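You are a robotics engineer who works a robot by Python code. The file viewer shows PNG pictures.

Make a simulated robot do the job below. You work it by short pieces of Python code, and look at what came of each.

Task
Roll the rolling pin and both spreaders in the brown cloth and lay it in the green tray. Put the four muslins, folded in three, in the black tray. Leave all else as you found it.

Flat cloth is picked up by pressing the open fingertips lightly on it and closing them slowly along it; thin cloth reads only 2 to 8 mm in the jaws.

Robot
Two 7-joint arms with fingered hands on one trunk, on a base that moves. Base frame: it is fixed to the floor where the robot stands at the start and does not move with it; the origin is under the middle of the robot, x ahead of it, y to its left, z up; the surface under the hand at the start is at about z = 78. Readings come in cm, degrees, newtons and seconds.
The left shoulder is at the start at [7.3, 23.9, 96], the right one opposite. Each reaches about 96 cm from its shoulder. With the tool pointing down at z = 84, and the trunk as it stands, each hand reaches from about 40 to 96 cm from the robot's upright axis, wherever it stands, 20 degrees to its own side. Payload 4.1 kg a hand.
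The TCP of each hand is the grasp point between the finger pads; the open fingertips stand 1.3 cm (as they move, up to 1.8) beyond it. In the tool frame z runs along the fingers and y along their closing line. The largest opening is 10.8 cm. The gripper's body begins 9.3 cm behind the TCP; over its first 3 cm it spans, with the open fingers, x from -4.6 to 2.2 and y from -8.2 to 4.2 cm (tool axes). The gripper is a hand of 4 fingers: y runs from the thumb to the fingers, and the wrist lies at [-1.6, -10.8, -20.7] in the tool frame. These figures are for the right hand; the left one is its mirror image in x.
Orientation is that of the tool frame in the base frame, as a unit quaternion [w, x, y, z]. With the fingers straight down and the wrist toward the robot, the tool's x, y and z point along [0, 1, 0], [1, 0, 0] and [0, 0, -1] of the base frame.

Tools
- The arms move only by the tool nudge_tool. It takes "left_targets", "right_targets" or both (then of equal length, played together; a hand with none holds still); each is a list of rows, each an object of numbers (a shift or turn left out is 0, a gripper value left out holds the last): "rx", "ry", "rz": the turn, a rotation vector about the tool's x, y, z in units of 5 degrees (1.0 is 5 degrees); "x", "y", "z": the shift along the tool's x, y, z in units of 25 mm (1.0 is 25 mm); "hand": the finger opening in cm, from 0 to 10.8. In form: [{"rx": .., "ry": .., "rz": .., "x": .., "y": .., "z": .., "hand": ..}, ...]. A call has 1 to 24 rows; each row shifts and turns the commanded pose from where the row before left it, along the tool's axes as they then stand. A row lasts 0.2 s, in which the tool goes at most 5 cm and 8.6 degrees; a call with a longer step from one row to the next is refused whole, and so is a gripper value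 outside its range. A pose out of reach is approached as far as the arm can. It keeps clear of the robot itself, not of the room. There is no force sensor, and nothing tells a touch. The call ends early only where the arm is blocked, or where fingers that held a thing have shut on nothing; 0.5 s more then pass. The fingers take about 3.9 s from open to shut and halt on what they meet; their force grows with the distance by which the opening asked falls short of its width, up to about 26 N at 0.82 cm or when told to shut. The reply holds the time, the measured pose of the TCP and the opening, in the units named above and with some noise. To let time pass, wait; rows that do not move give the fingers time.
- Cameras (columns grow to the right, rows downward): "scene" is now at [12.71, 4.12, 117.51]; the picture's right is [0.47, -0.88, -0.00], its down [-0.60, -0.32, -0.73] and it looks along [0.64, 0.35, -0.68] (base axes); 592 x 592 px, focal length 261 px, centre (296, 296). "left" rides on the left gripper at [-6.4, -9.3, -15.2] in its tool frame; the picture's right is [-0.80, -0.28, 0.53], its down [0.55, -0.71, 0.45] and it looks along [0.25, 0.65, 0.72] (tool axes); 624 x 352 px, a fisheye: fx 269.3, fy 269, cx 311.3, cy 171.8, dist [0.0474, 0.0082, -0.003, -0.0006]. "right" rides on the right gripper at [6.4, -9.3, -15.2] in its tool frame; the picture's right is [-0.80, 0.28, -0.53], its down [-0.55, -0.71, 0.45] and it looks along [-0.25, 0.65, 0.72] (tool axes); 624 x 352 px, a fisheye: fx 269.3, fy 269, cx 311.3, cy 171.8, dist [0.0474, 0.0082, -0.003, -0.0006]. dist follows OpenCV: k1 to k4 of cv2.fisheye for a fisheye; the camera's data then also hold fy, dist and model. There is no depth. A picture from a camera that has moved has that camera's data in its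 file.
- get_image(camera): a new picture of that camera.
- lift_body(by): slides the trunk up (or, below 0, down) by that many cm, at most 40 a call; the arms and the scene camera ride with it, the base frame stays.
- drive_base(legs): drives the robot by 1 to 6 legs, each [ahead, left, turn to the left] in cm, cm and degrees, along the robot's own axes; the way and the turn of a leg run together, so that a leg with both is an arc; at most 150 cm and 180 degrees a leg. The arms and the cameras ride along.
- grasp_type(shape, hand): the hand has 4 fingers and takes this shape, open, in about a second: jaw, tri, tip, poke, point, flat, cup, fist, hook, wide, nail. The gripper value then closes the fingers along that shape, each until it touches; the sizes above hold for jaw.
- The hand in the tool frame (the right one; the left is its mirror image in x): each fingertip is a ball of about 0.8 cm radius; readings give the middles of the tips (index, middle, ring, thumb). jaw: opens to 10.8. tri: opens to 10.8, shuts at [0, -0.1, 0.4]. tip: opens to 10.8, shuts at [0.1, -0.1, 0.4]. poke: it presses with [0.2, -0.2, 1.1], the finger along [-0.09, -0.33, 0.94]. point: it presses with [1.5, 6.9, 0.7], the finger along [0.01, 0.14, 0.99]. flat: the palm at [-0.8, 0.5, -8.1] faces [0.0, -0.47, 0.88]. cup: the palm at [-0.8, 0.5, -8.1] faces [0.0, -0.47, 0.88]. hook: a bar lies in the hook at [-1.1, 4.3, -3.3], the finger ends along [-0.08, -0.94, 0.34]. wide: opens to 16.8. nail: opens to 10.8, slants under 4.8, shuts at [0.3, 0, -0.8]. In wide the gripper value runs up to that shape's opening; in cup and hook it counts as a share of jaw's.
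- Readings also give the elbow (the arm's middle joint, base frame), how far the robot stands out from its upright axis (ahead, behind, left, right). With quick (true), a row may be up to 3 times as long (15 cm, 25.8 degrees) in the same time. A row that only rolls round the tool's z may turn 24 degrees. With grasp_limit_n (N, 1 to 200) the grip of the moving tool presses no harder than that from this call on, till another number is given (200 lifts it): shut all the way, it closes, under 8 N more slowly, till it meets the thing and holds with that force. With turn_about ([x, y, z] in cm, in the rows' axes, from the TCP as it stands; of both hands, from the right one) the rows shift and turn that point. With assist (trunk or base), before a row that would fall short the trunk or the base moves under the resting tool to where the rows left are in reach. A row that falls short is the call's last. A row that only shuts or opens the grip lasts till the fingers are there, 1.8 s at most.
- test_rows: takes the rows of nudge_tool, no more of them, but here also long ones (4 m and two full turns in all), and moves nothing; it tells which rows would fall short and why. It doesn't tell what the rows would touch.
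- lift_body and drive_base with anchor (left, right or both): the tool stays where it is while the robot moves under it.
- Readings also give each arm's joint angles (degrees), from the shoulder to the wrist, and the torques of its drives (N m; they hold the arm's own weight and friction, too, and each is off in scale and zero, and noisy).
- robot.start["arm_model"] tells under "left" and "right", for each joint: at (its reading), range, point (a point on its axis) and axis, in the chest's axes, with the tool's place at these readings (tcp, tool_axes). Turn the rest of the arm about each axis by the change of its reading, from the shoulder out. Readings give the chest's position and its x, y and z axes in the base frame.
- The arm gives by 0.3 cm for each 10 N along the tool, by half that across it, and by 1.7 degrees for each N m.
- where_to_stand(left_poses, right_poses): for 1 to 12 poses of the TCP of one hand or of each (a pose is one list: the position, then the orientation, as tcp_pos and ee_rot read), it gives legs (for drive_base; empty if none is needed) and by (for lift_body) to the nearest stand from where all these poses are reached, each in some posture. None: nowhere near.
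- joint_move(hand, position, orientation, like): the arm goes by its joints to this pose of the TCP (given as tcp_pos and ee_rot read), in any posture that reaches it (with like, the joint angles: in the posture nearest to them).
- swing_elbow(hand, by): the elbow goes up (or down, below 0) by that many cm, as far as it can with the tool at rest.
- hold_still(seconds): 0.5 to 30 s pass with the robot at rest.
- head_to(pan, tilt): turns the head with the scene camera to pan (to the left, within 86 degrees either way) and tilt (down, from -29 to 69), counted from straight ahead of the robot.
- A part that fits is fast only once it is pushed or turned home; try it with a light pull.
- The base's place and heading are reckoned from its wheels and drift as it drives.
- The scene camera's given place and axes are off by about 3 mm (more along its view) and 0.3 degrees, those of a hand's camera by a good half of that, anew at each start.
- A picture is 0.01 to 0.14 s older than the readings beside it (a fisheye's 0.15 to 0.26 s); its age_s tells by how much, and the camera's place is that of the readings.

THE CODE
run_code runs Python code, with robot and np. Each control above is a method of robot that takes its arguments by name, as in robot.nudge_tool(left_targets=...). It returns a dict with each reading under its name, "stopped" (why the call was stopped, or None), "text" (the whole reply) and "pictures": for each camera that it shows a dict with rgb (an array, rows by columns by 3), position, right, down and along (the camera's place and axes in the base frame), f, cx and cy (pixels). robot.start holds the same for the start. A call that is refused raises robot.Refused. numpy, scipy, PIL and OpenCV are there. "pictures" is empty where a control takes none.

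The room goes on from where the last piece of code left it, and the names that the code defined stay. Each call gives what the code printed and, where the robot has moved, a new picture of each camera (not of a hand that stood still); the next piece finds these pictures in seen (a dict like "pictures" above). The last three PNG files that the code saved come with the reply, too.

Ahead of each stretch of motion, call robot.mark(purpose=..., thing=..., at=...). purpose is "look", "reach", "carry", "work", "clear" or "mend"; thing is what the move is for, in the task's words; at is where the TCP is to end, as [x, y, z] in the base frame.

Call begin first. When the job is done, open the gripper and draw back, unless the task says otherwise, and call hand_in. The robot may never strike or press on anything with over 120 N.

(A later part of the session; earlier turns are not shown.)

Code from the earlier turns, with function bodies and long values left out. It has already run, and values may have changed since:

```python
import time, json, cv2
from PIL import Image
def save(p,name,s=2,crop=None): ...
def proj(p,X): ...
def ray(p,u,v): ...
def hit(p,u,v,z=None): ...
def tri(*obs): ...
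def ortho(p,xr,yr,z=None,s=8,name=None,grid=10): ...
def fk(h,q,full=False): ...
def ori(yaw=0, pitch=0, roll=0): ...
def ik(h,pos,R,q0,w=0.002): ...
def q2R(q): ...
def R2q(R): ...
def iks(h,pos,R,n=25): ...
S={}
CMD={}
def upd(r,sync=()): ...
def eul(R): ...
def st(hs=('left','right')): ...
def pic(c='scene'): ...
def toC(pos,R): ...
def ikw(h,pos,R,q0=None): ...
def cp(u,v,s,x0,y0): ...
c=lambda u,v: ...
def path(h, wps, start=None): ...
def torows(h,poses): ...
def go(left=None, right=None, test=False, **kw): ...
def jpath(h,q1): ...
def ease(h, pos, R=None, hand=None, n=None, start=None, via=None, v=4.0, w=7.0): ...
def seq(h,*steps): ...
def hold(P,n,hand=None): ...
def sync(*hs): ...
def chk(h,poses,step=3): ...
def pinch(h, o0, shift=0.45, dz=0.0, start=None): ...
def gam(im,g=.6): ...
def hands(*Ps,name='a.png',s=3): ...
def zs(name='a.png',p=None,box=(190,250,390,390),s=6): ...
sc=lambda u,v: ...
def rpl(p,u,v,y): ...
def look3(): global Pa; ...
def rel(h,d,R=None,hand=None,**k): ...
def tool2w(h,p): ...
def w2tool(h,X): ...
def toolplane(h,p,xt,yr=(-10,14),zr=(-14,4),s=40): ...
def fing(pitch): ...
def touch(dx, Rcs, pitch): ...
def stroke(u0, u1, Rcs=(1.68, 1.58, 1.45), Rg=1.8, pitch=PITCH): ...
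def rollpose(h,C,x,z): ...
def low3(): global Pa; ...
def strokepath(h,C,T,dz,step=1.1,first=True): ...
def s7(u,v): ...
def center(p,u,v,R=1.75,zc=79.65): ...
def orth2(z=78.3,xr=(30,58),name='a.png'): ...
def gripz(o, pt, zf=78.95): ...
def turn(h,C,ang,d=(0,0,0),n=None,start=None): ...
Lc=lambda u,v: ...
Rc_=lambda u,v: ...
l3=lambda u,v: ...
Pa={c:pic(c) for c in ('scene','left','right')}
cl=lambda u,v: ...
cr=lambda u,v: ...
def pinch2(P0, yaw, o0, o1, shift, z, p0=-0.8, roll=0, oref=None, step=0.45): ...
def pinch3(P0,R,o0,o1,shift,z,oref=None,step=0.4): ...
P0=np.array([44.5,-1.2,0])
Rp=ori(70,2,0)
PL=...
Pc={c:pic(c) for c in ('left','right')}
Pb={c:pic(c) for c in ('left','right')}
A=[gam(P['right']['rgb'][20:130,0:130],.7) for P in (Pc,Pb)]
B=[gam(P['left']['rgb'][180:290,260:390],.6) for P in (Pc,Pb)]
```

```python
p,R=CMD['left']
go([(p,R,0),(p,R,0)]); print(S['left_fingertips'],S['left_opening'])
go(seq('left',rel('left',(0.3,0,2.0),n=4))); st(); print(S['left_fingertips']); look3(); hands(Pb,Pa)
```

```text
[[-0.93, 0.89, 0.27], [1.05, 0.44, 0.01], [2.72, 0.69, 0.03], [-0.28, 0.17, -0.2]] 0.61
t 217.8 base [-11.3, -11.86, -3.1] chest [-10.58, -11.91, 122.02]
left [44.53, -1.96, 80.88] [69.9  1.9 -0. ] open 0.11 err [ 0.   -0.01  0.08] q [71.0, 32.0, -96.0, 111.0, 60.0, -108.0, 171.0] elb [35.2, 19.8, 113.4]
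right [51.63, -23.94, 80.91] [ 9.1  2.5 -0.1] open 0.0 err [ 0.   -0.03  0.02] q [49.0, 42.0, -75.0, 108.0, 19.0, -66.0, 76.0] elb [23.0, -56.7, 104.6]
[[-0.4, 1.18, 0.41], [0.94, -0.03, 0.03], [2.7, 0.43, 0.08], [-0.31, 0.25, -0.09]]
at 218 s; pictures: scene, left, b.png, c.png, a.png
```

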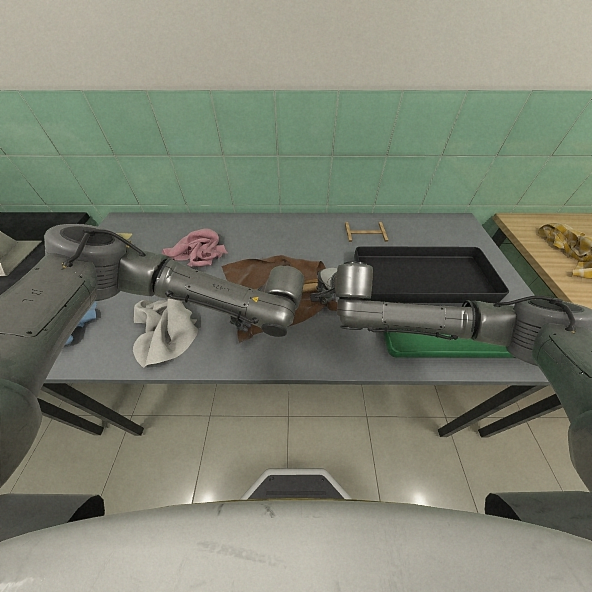

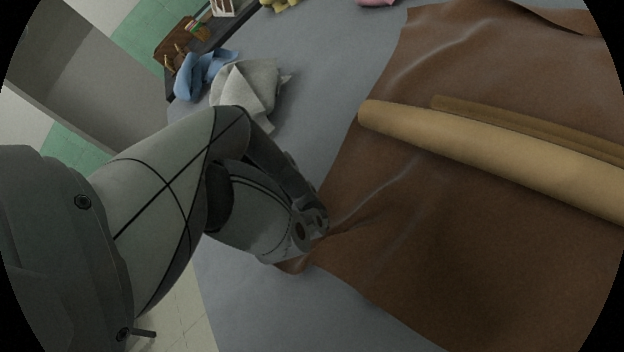

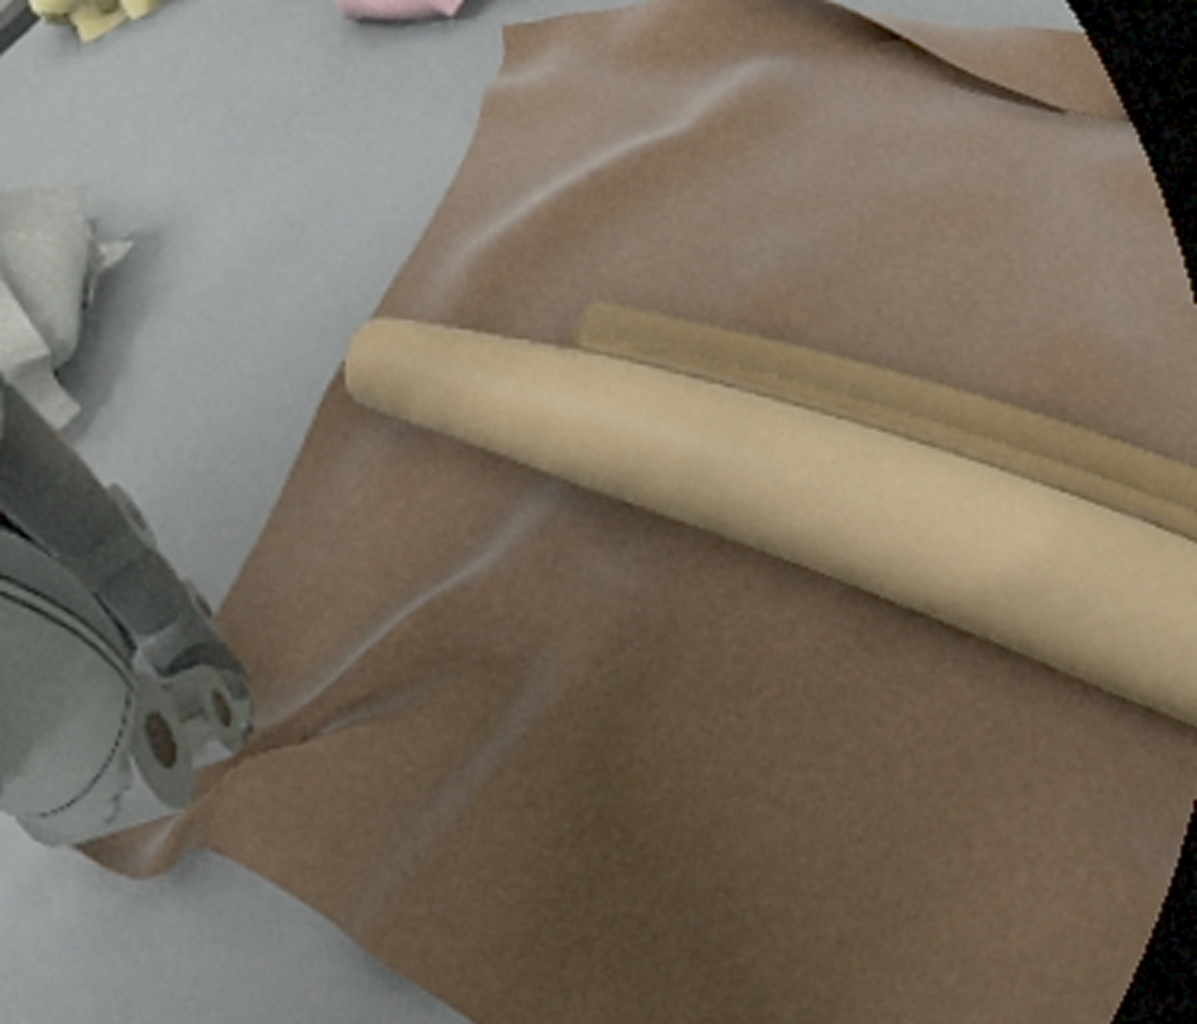

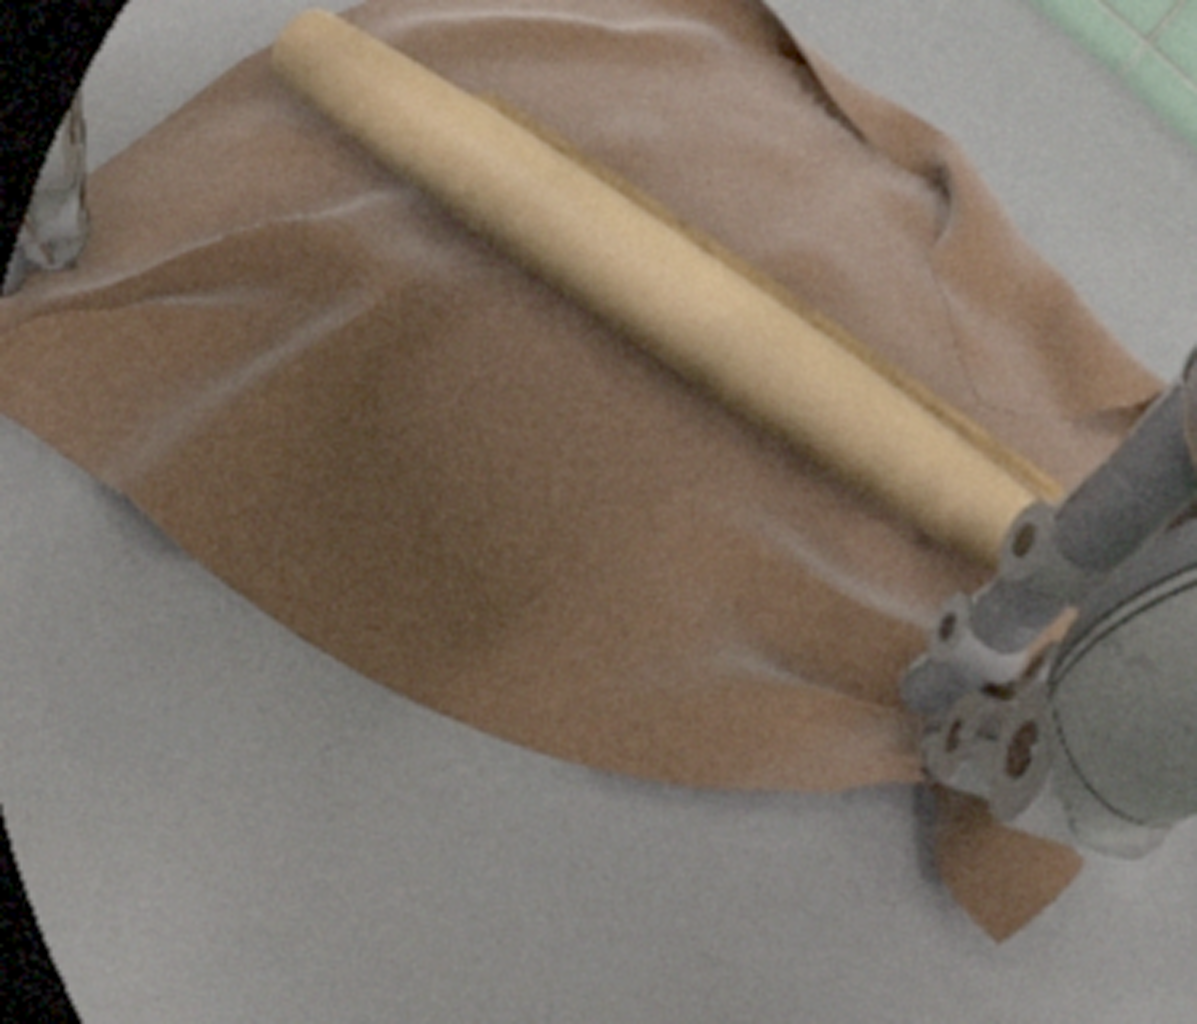

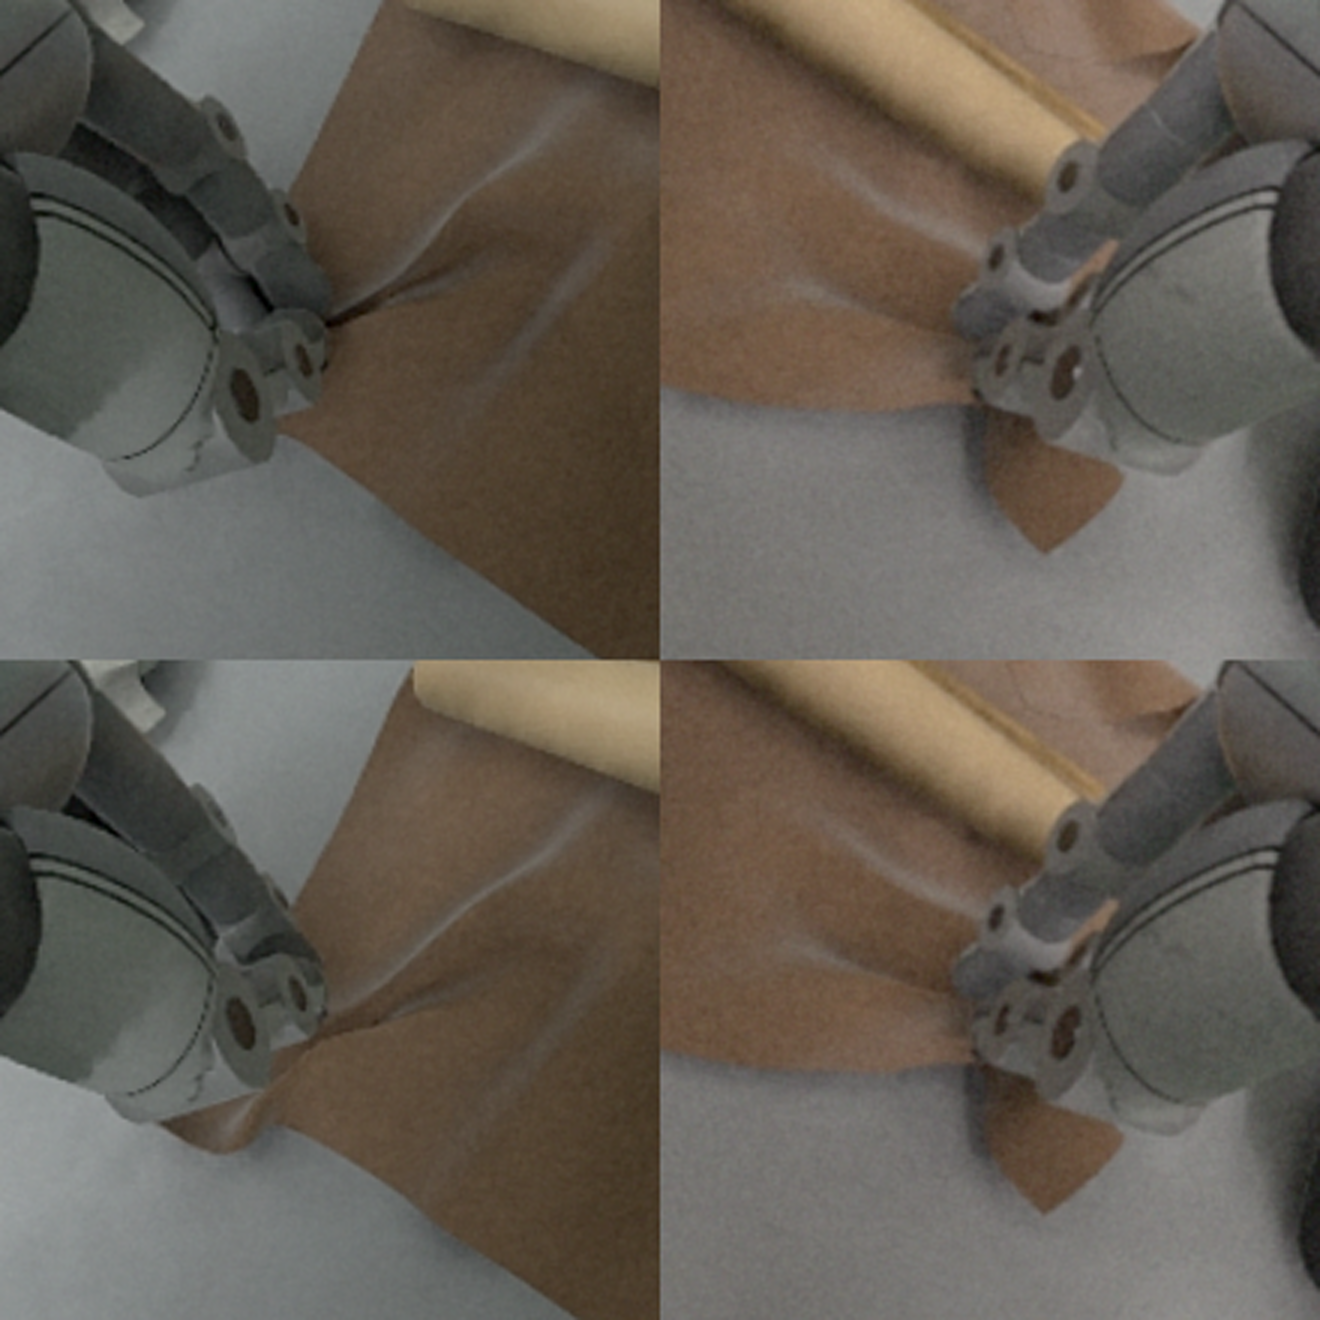

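```python
a=ortho(Pa['left'],(36,54),(-12,8),z=78.6,s=34,grid=2); b=ortho(Pa['right'],(36,54),(-12,8),z=78.6,s=34,grid=2); c=ortho(Pa['scene'],(36,54),(-12,8),z=78.6,s=34,grid=2)
Image.fromarray(gam(np.vstack([np.hstack([a,b]),np.hstack([c,c*0])]),.65)).save('a.png')
save(gam(Pa['left']['rgb'][190:300,255:405],.6),'b.png',8)
```

```text
at 218 s; pictures: a.png, b.png
```

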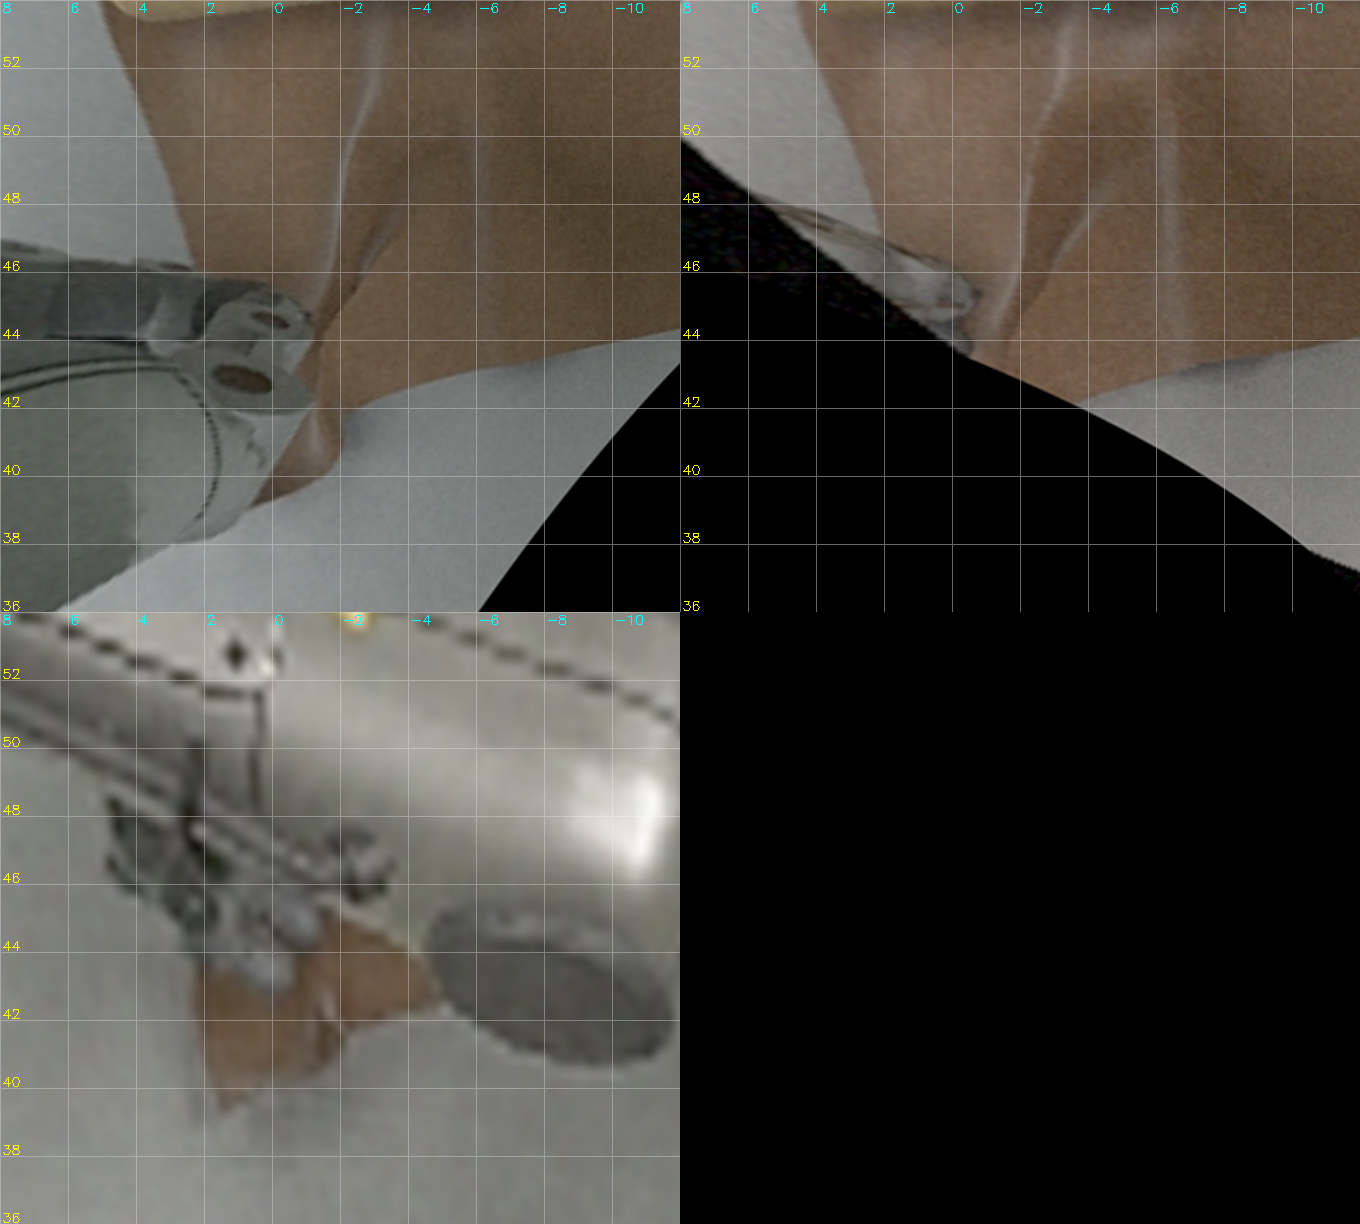

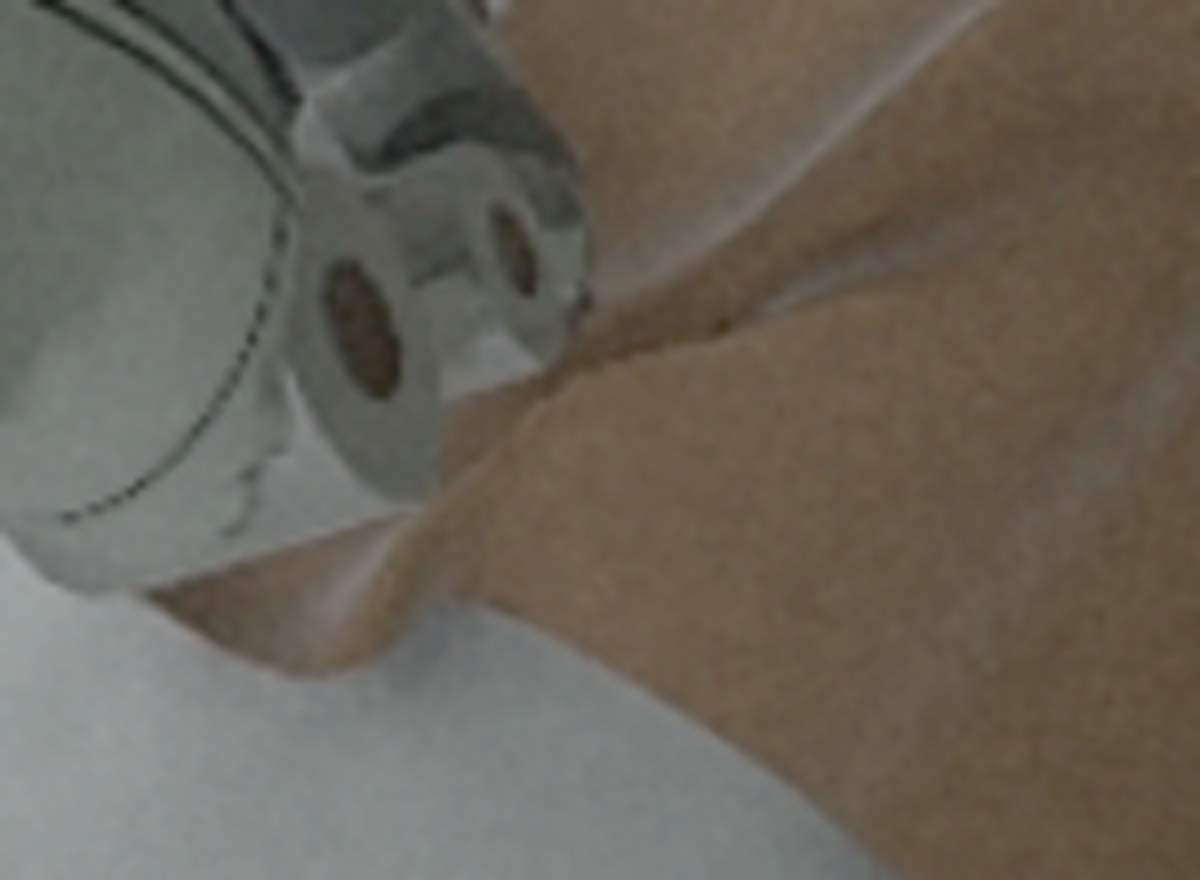

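```python
P0=np.array([43.9,-1.9,0]); Rp=ori(70,-3,0)
PL=seq('left',dict(pos=None,hand=3.6,n=1),dict(pos=P0+[0,0,80.6],R=Rp,n=1),dict(pos=P0+[0,0,79.28],n=2))
go(PL); st(['left']); print(S['left_fingertips']); Pc={c:pic(c) for c in ('left','right')}
p,R=CMD['left']
go([(p,R,0)],grasp_limit_n=4); st(['left']); print(S['left_fingertips']); Pb={c:pic(c) for c in ('left','right')}
A=[gam(P['right']['rgb'][20:130,0:130],.7) for P in (Pc,Pb)]
B=[gam(P['left']['rgb'][180:290,260:390],.6) for P in (Pc,Pb)]
save(np.vstack([np.hstack(A),np.hstack(B)]),'a.png',5.5)
```

```text
t 219.9 base [-11.29, -11.86, -3.1] chest [-10.66, -11.9, 121.93]
left [43.96, -1.91, 79.51] [70.  -2.7 -0.3] open 3.44 err [ 0.06 -0.01  0.23] q [70.0, 35.0, -96.0, 112.0, 59.0, -103.0, 170.0] elb [34.7, 21.4, 113.0]
[[-0.86, 2.52, 0.42], [1.0, 2.58, 0.39], [2.8, 2.58, -0.01], [0.2, -2.58, 0.32]]
t 222.0 base [-11.3, -11.86, -3.1] chest [-10.63, -11.9, 121.92]
left [43.99, -1.91, 79.44] [69.9 -2.9 -0. ] open 0.0 err [ 0.09 -0.01  0.16] q [69.0, 35.0, -96.0, 112.0, 59.0, -103.0, 170.0] elb [34.7, 21.4, 113.0]
[[-0.98, 0.35, 0.54], [1.0, 0.4, 0.5], [2.81, 0.03, -0.01], [-0.11, -1.01, 0.56]]
at 222 s; pictures: scene, left, a.png
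```

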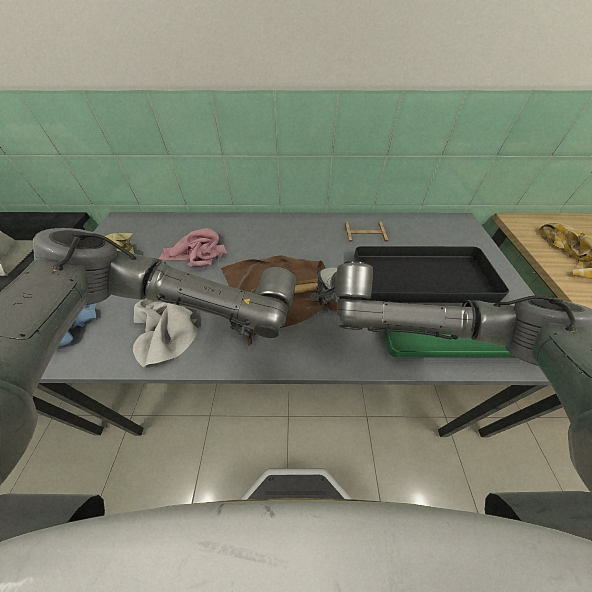

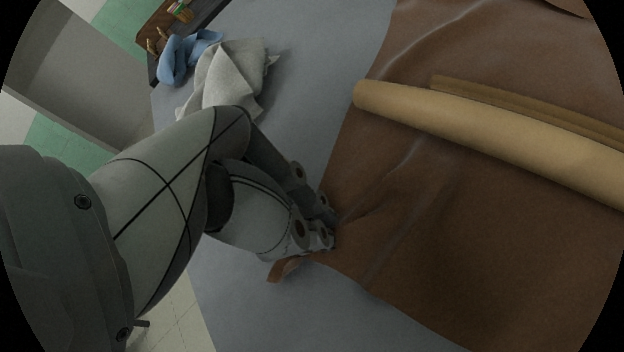

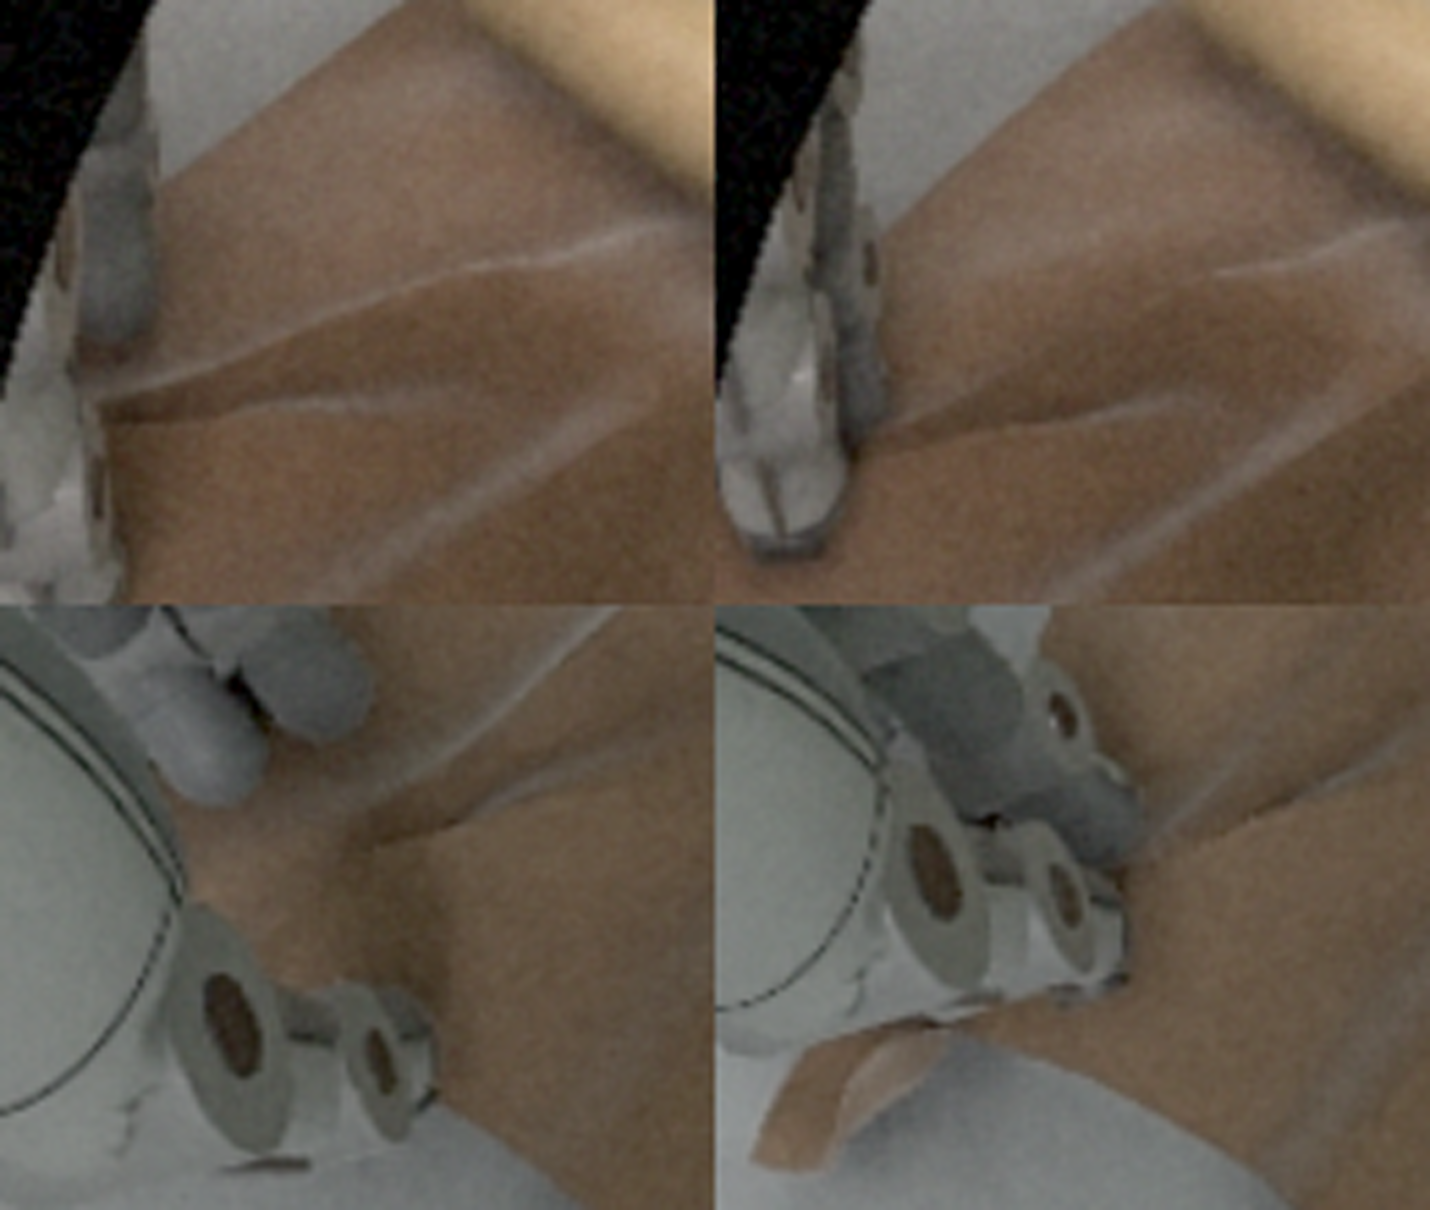

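```python
robot.mark(purpose='work',thing='brown cloth',at=[57,1,82.5])
go(seq('left',rel('left',(1.0,0.8,2.4),n=4)),grasp_limit_n=8); st(); print(S['left_fingertips']); look3(); hands(Pb,Pa)
```

```text
t 223.3 base [-11.3, -11.86, -3.1] chest [-10.58, -11.89, 121.92]
left [44.88, -1.1, 81.74] [69.9 -2.9 -0. ] open 0.0 err [-0.02 -0.    0.06] q [71.0, 37.0, -94.0, 114.0, 61.0, -104.0, 169.0] elb [34.8, 22.4, 114.5]
right [51.62, -23.94, 80.91] [ 9.1  2.5 -0.1] open 0.0 err [-0.01 -0.03  0.02] q [49.0, 42.0, -75.0, 108.0, 19.0, -66.0, 76.0] elb [23.1, -56.7, 104.5]
[[-0.88, 0.48, 0.45], [1.04, 0.25, 0.38], [2.77, 0.44, 0.05], [-0.17, -0.55, 0.32]]
at 224 s; pictures: scene, left, b.png, c.png, a.png
```

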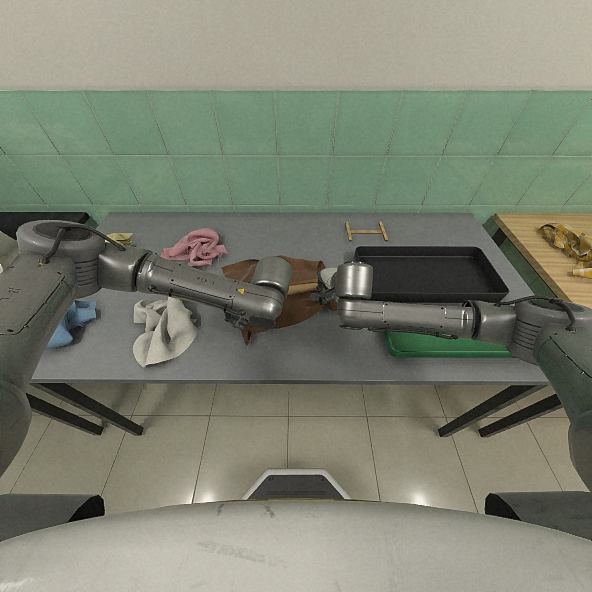

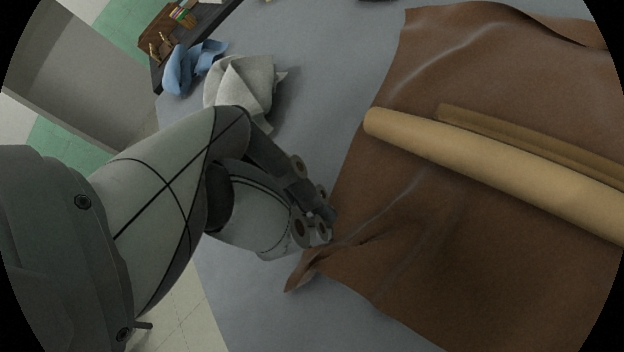

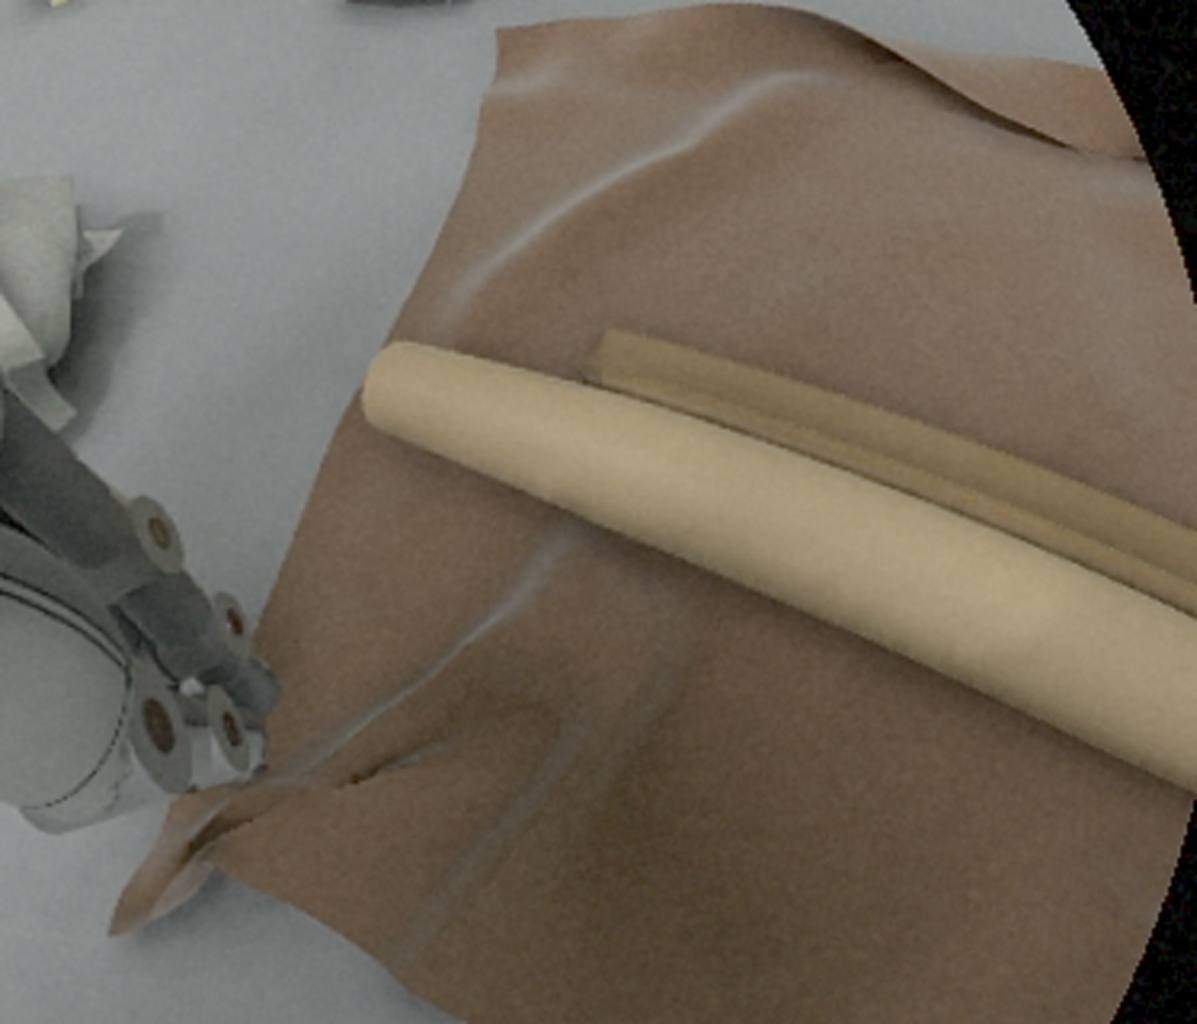

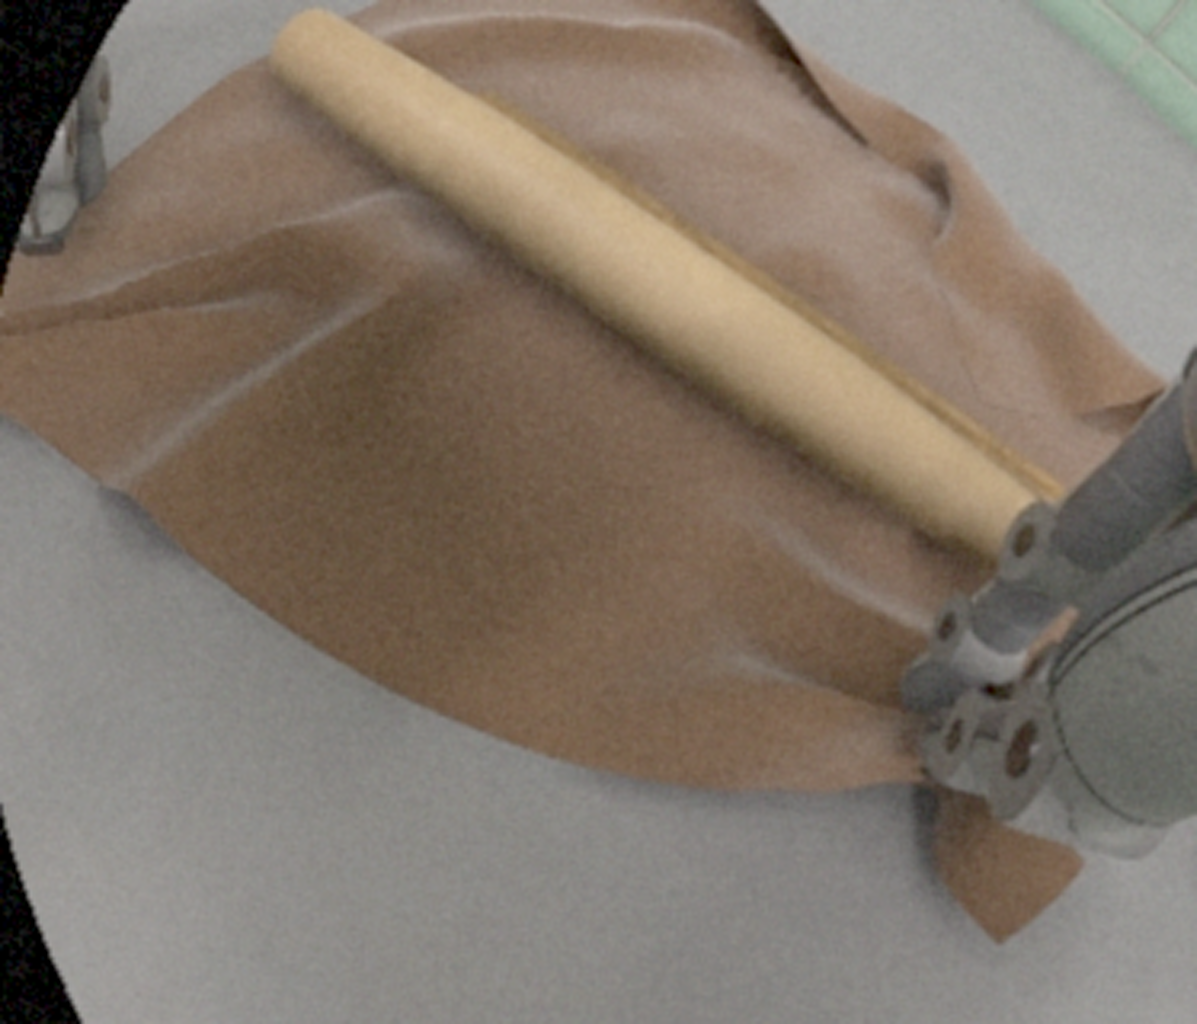

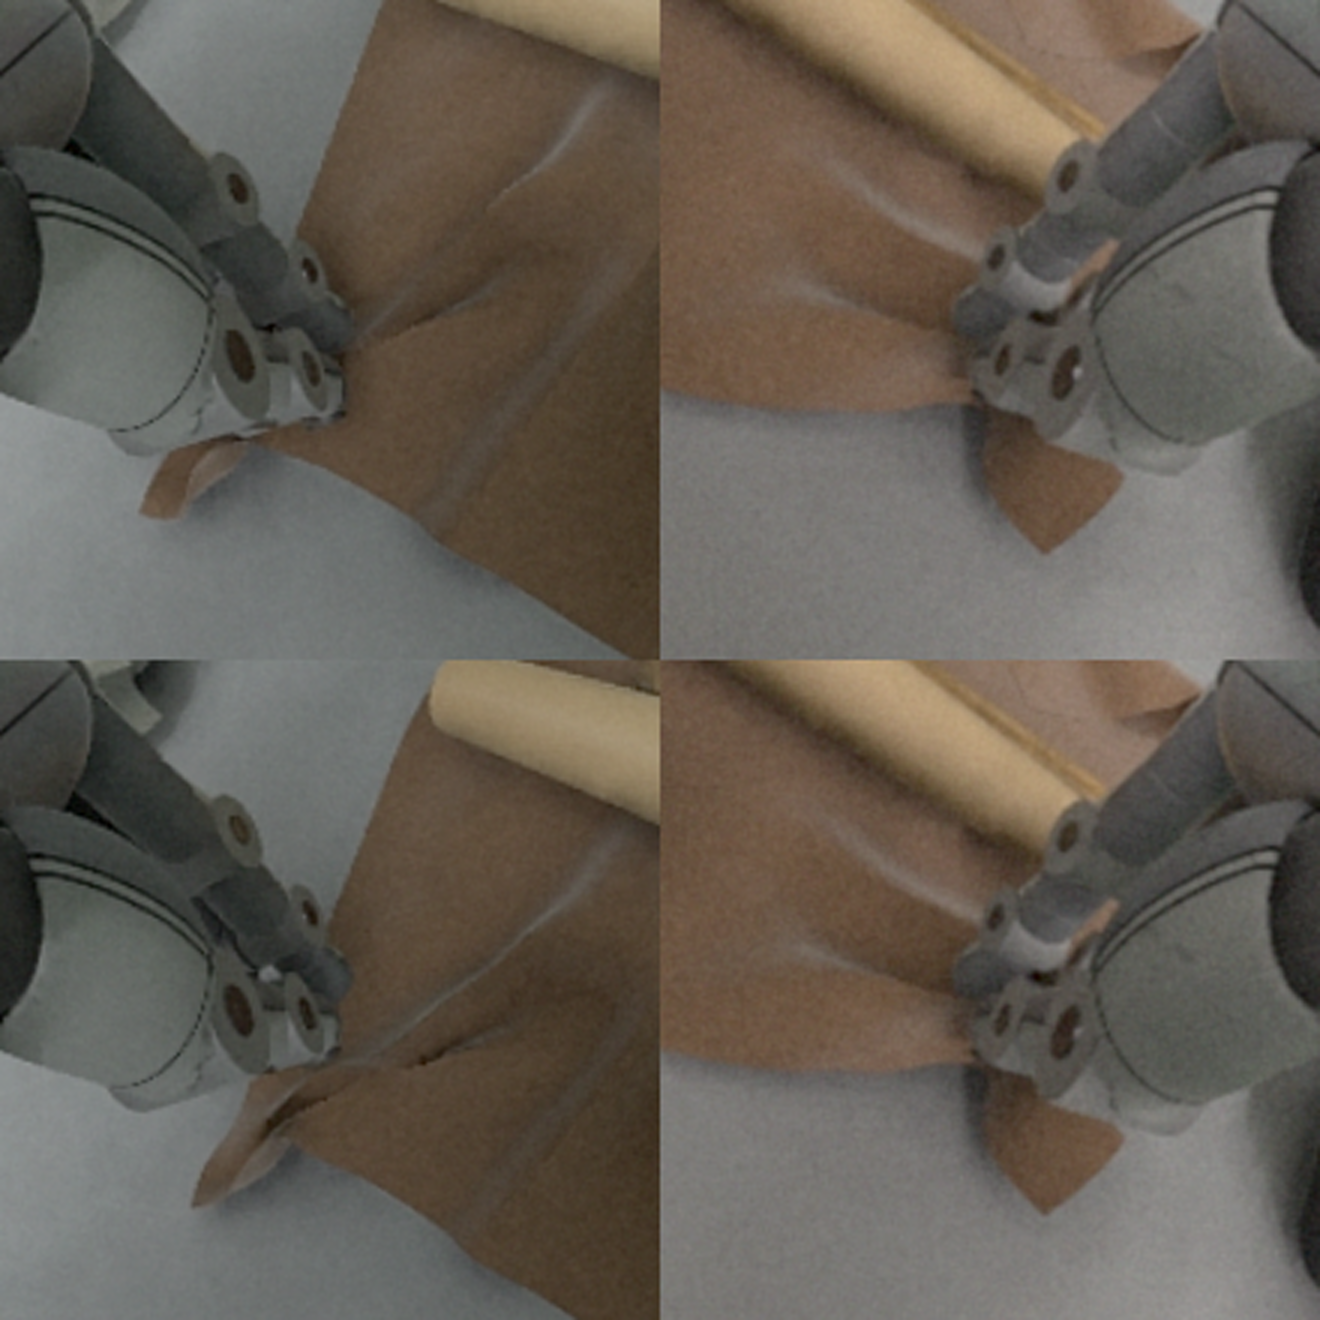

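```python
save(gam(Pa['scene']['rgb'],.6),'a.png',22,(230,315,275,355))
save(gam(Pa['left']['rgb'][210:310,270:400],.6),'b.png',9)
print(Pa['left']['position'],Pa['scene']['position'])
```

```text
[ 47.99 -11.2   97.49] [  2.18 -12.56 142.49]
at 224 s; pictures: a.png, b.png
```

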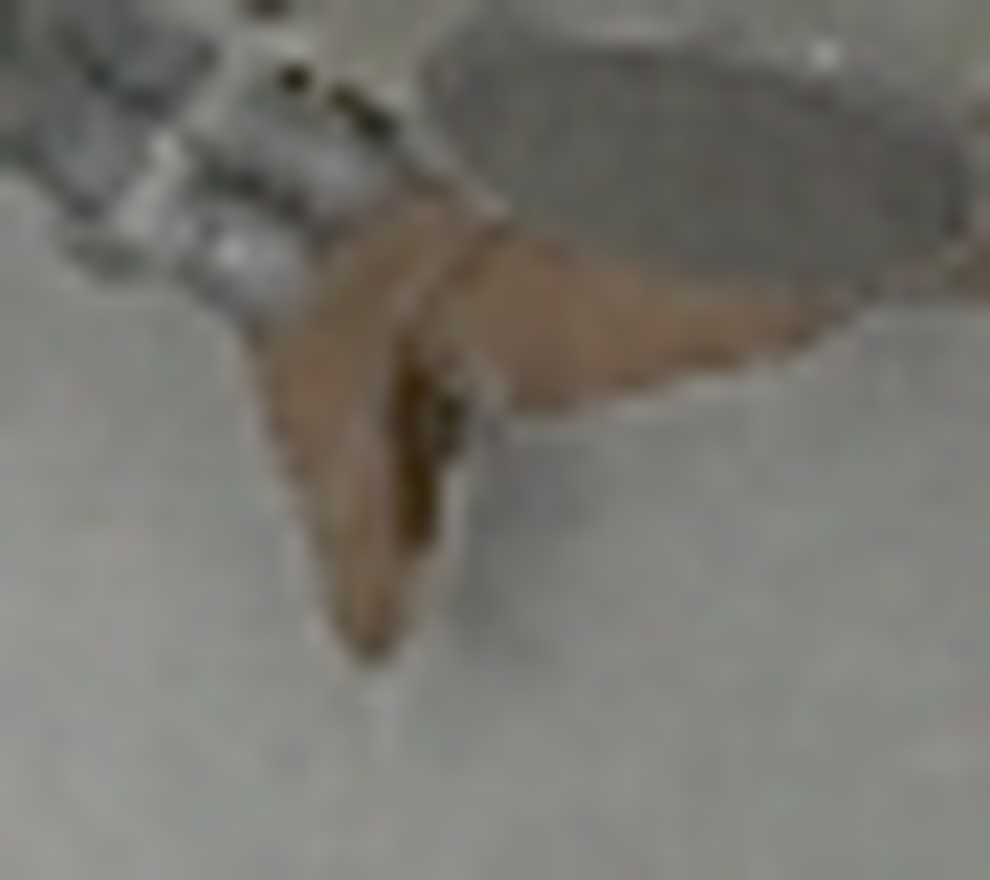

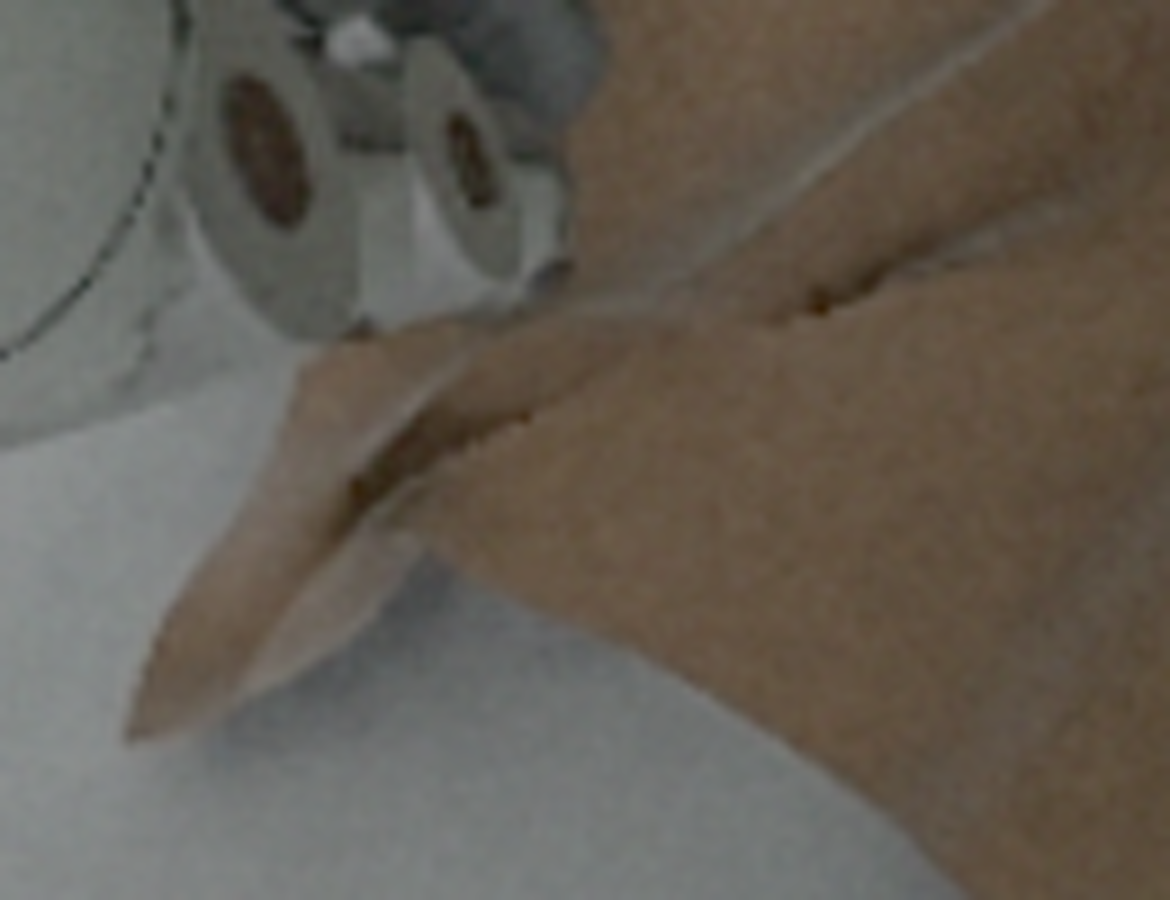

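```python
L=Pa['left']; Sc=Pa['scene']
a=lambda u,v: cp(u,v,22,230,315); b=lambda u,v: cp(u,v,9,270,210)
print('tip',tri((Sc,*a(372,668)),(L,*b(128,742))))
print('notch',tri((Sc,*a(440,360)),(L,*b(385,520))))
print('crest',tri((Sc,*a(385,400)),(L,*b(345,480))))
for uv in ((300,370),(200,570),(385,520),(430,560),(600,630),(900,820),(230,740)): print(uv,hit(L,*b(*uv),78.2).round(1),hit(L,*b(*uv),79.2).round(1))
for uv in ((245,335),(300,550),(540,420),(850,320)): print(uv,hit(Sc,*a(*uv),78.2).round(1),hit(Sc,*a(*uv),79.2).round(1))
```

```text
tip (array([38.31, -0.78, 78.52]), [0.1, 0.1])
notch (array([42.07, -1.62, 79.58]), [0.19, 0.19])
crest (array([41.84, -0.82, 79.07]), [0.15, 0.15])
(300, 370) [41.9  0.7 78.2] [42.2  0.  79.2]
(200, 570) [39.8 -0.  78.2] [40.2 -0.6 79.2]
(385, 520) [41.6 -1.1 78.2] [41.9 -1.6 79.2]
(430, 560) [41.7 -1.7 78.2] [42.  -2.2 79.2]
(600, 630) [42.4 -3.4 78.2] [42.7 -3.8 79.2]
(900, 820) [43.2 -6.4 78.2] [43.5 -6.7 79.2]
(230, 740) [39.  -1.5 78.2] [39.5 -2.  79.2]
(245, 335) [43.6  1.4 78.2] [42.9  1.2 79.2]
(300, 550) [40.3  0.4 78.2] [39.7  0.2 79.2]
(540, 420) [42.1 -2.6 78.2] [41.4 -2.7 79.2]
(850, 320) [43.4 -6.6 78.2] [42.8 -6.6 79.2]
at 224 s; pictures: none, as the robot has not moved
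```

```python
robot.mark(purpose='mend',thing='brown cloth',at=[41.6,-1.2,79.2])
P0=np.array([41.6,-1.25,0]); Rp=ori(70,-1,0)
PL=seq('left',dict(pos=P0+[0,0,81.6],R=Rp,hand=3.4,n=3),dict(pos=None,hand=3.4,n=1),dict(pos=P0+[0,0,79.15],n=2))
go(PL,grasp_limit_n=4); st(['left']); print(S['left_fingertips']); Pc={c:pic(c) for c in ('left','scene')}
p,R=CMD['left']
go([(p,R,0)]); st(['left']); print(S['left_fingertips']); Pb={c:pic(c) for c in ('left','scene')}
A=[gam(P['scene']['rgb'][310:365,220:285],.7) for P in (Pc,Pb)]
B=[gam(P['left']['rgb'][180:290,260:390],.6) for P in (Pc,Pb)]
save(np.vstack([cv2.resize(np.hstack(A),None,fx=2,fy=2,interpolation=cv2.INTER_CUBIC),np.hstack(B)]),'a.png',5.5)
```

```text
t 225.6 base [-11.29, -11.86, -3.1] chest [-10.68, -11.9, 122.02]
left [41.64, -1.2, 79.37] [69.9 -0.8 -0.1] open 3.21 err [0.04 0.05 0.22] q [66.0, 35.0, -94.0, 116.0, 56.0, -109.0, 172.0] elb [33.8, 22.1, 110.9]
[[-0.76, 2.38, 0.36], [0.9, 2.43, 0.39], [2.82, 2.53, -0.03], [0.21, -2.5, 0.28]]
t 227.9 base [-11.29, -11.86, -3.1] chest [-10.65, -11.89, 122.0]
left [41.7, -1.17, 79.44] [69.9 -1.1  0. ] open 0.0 err [0.1  0.08 0.29] q [66.0, 35.0, -94.0, 116.0, 57.0, -109.0, 172.0] elb [33.8, 22.2, 111.0]
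[[-0.93, 0.34, 0.52], [0.99, 0.29, 0.65], [2.86, 0.01, 0.19], [-0.13, -1.04, 0.58]]
at 228 s; pictures: scene, left, a.png
```

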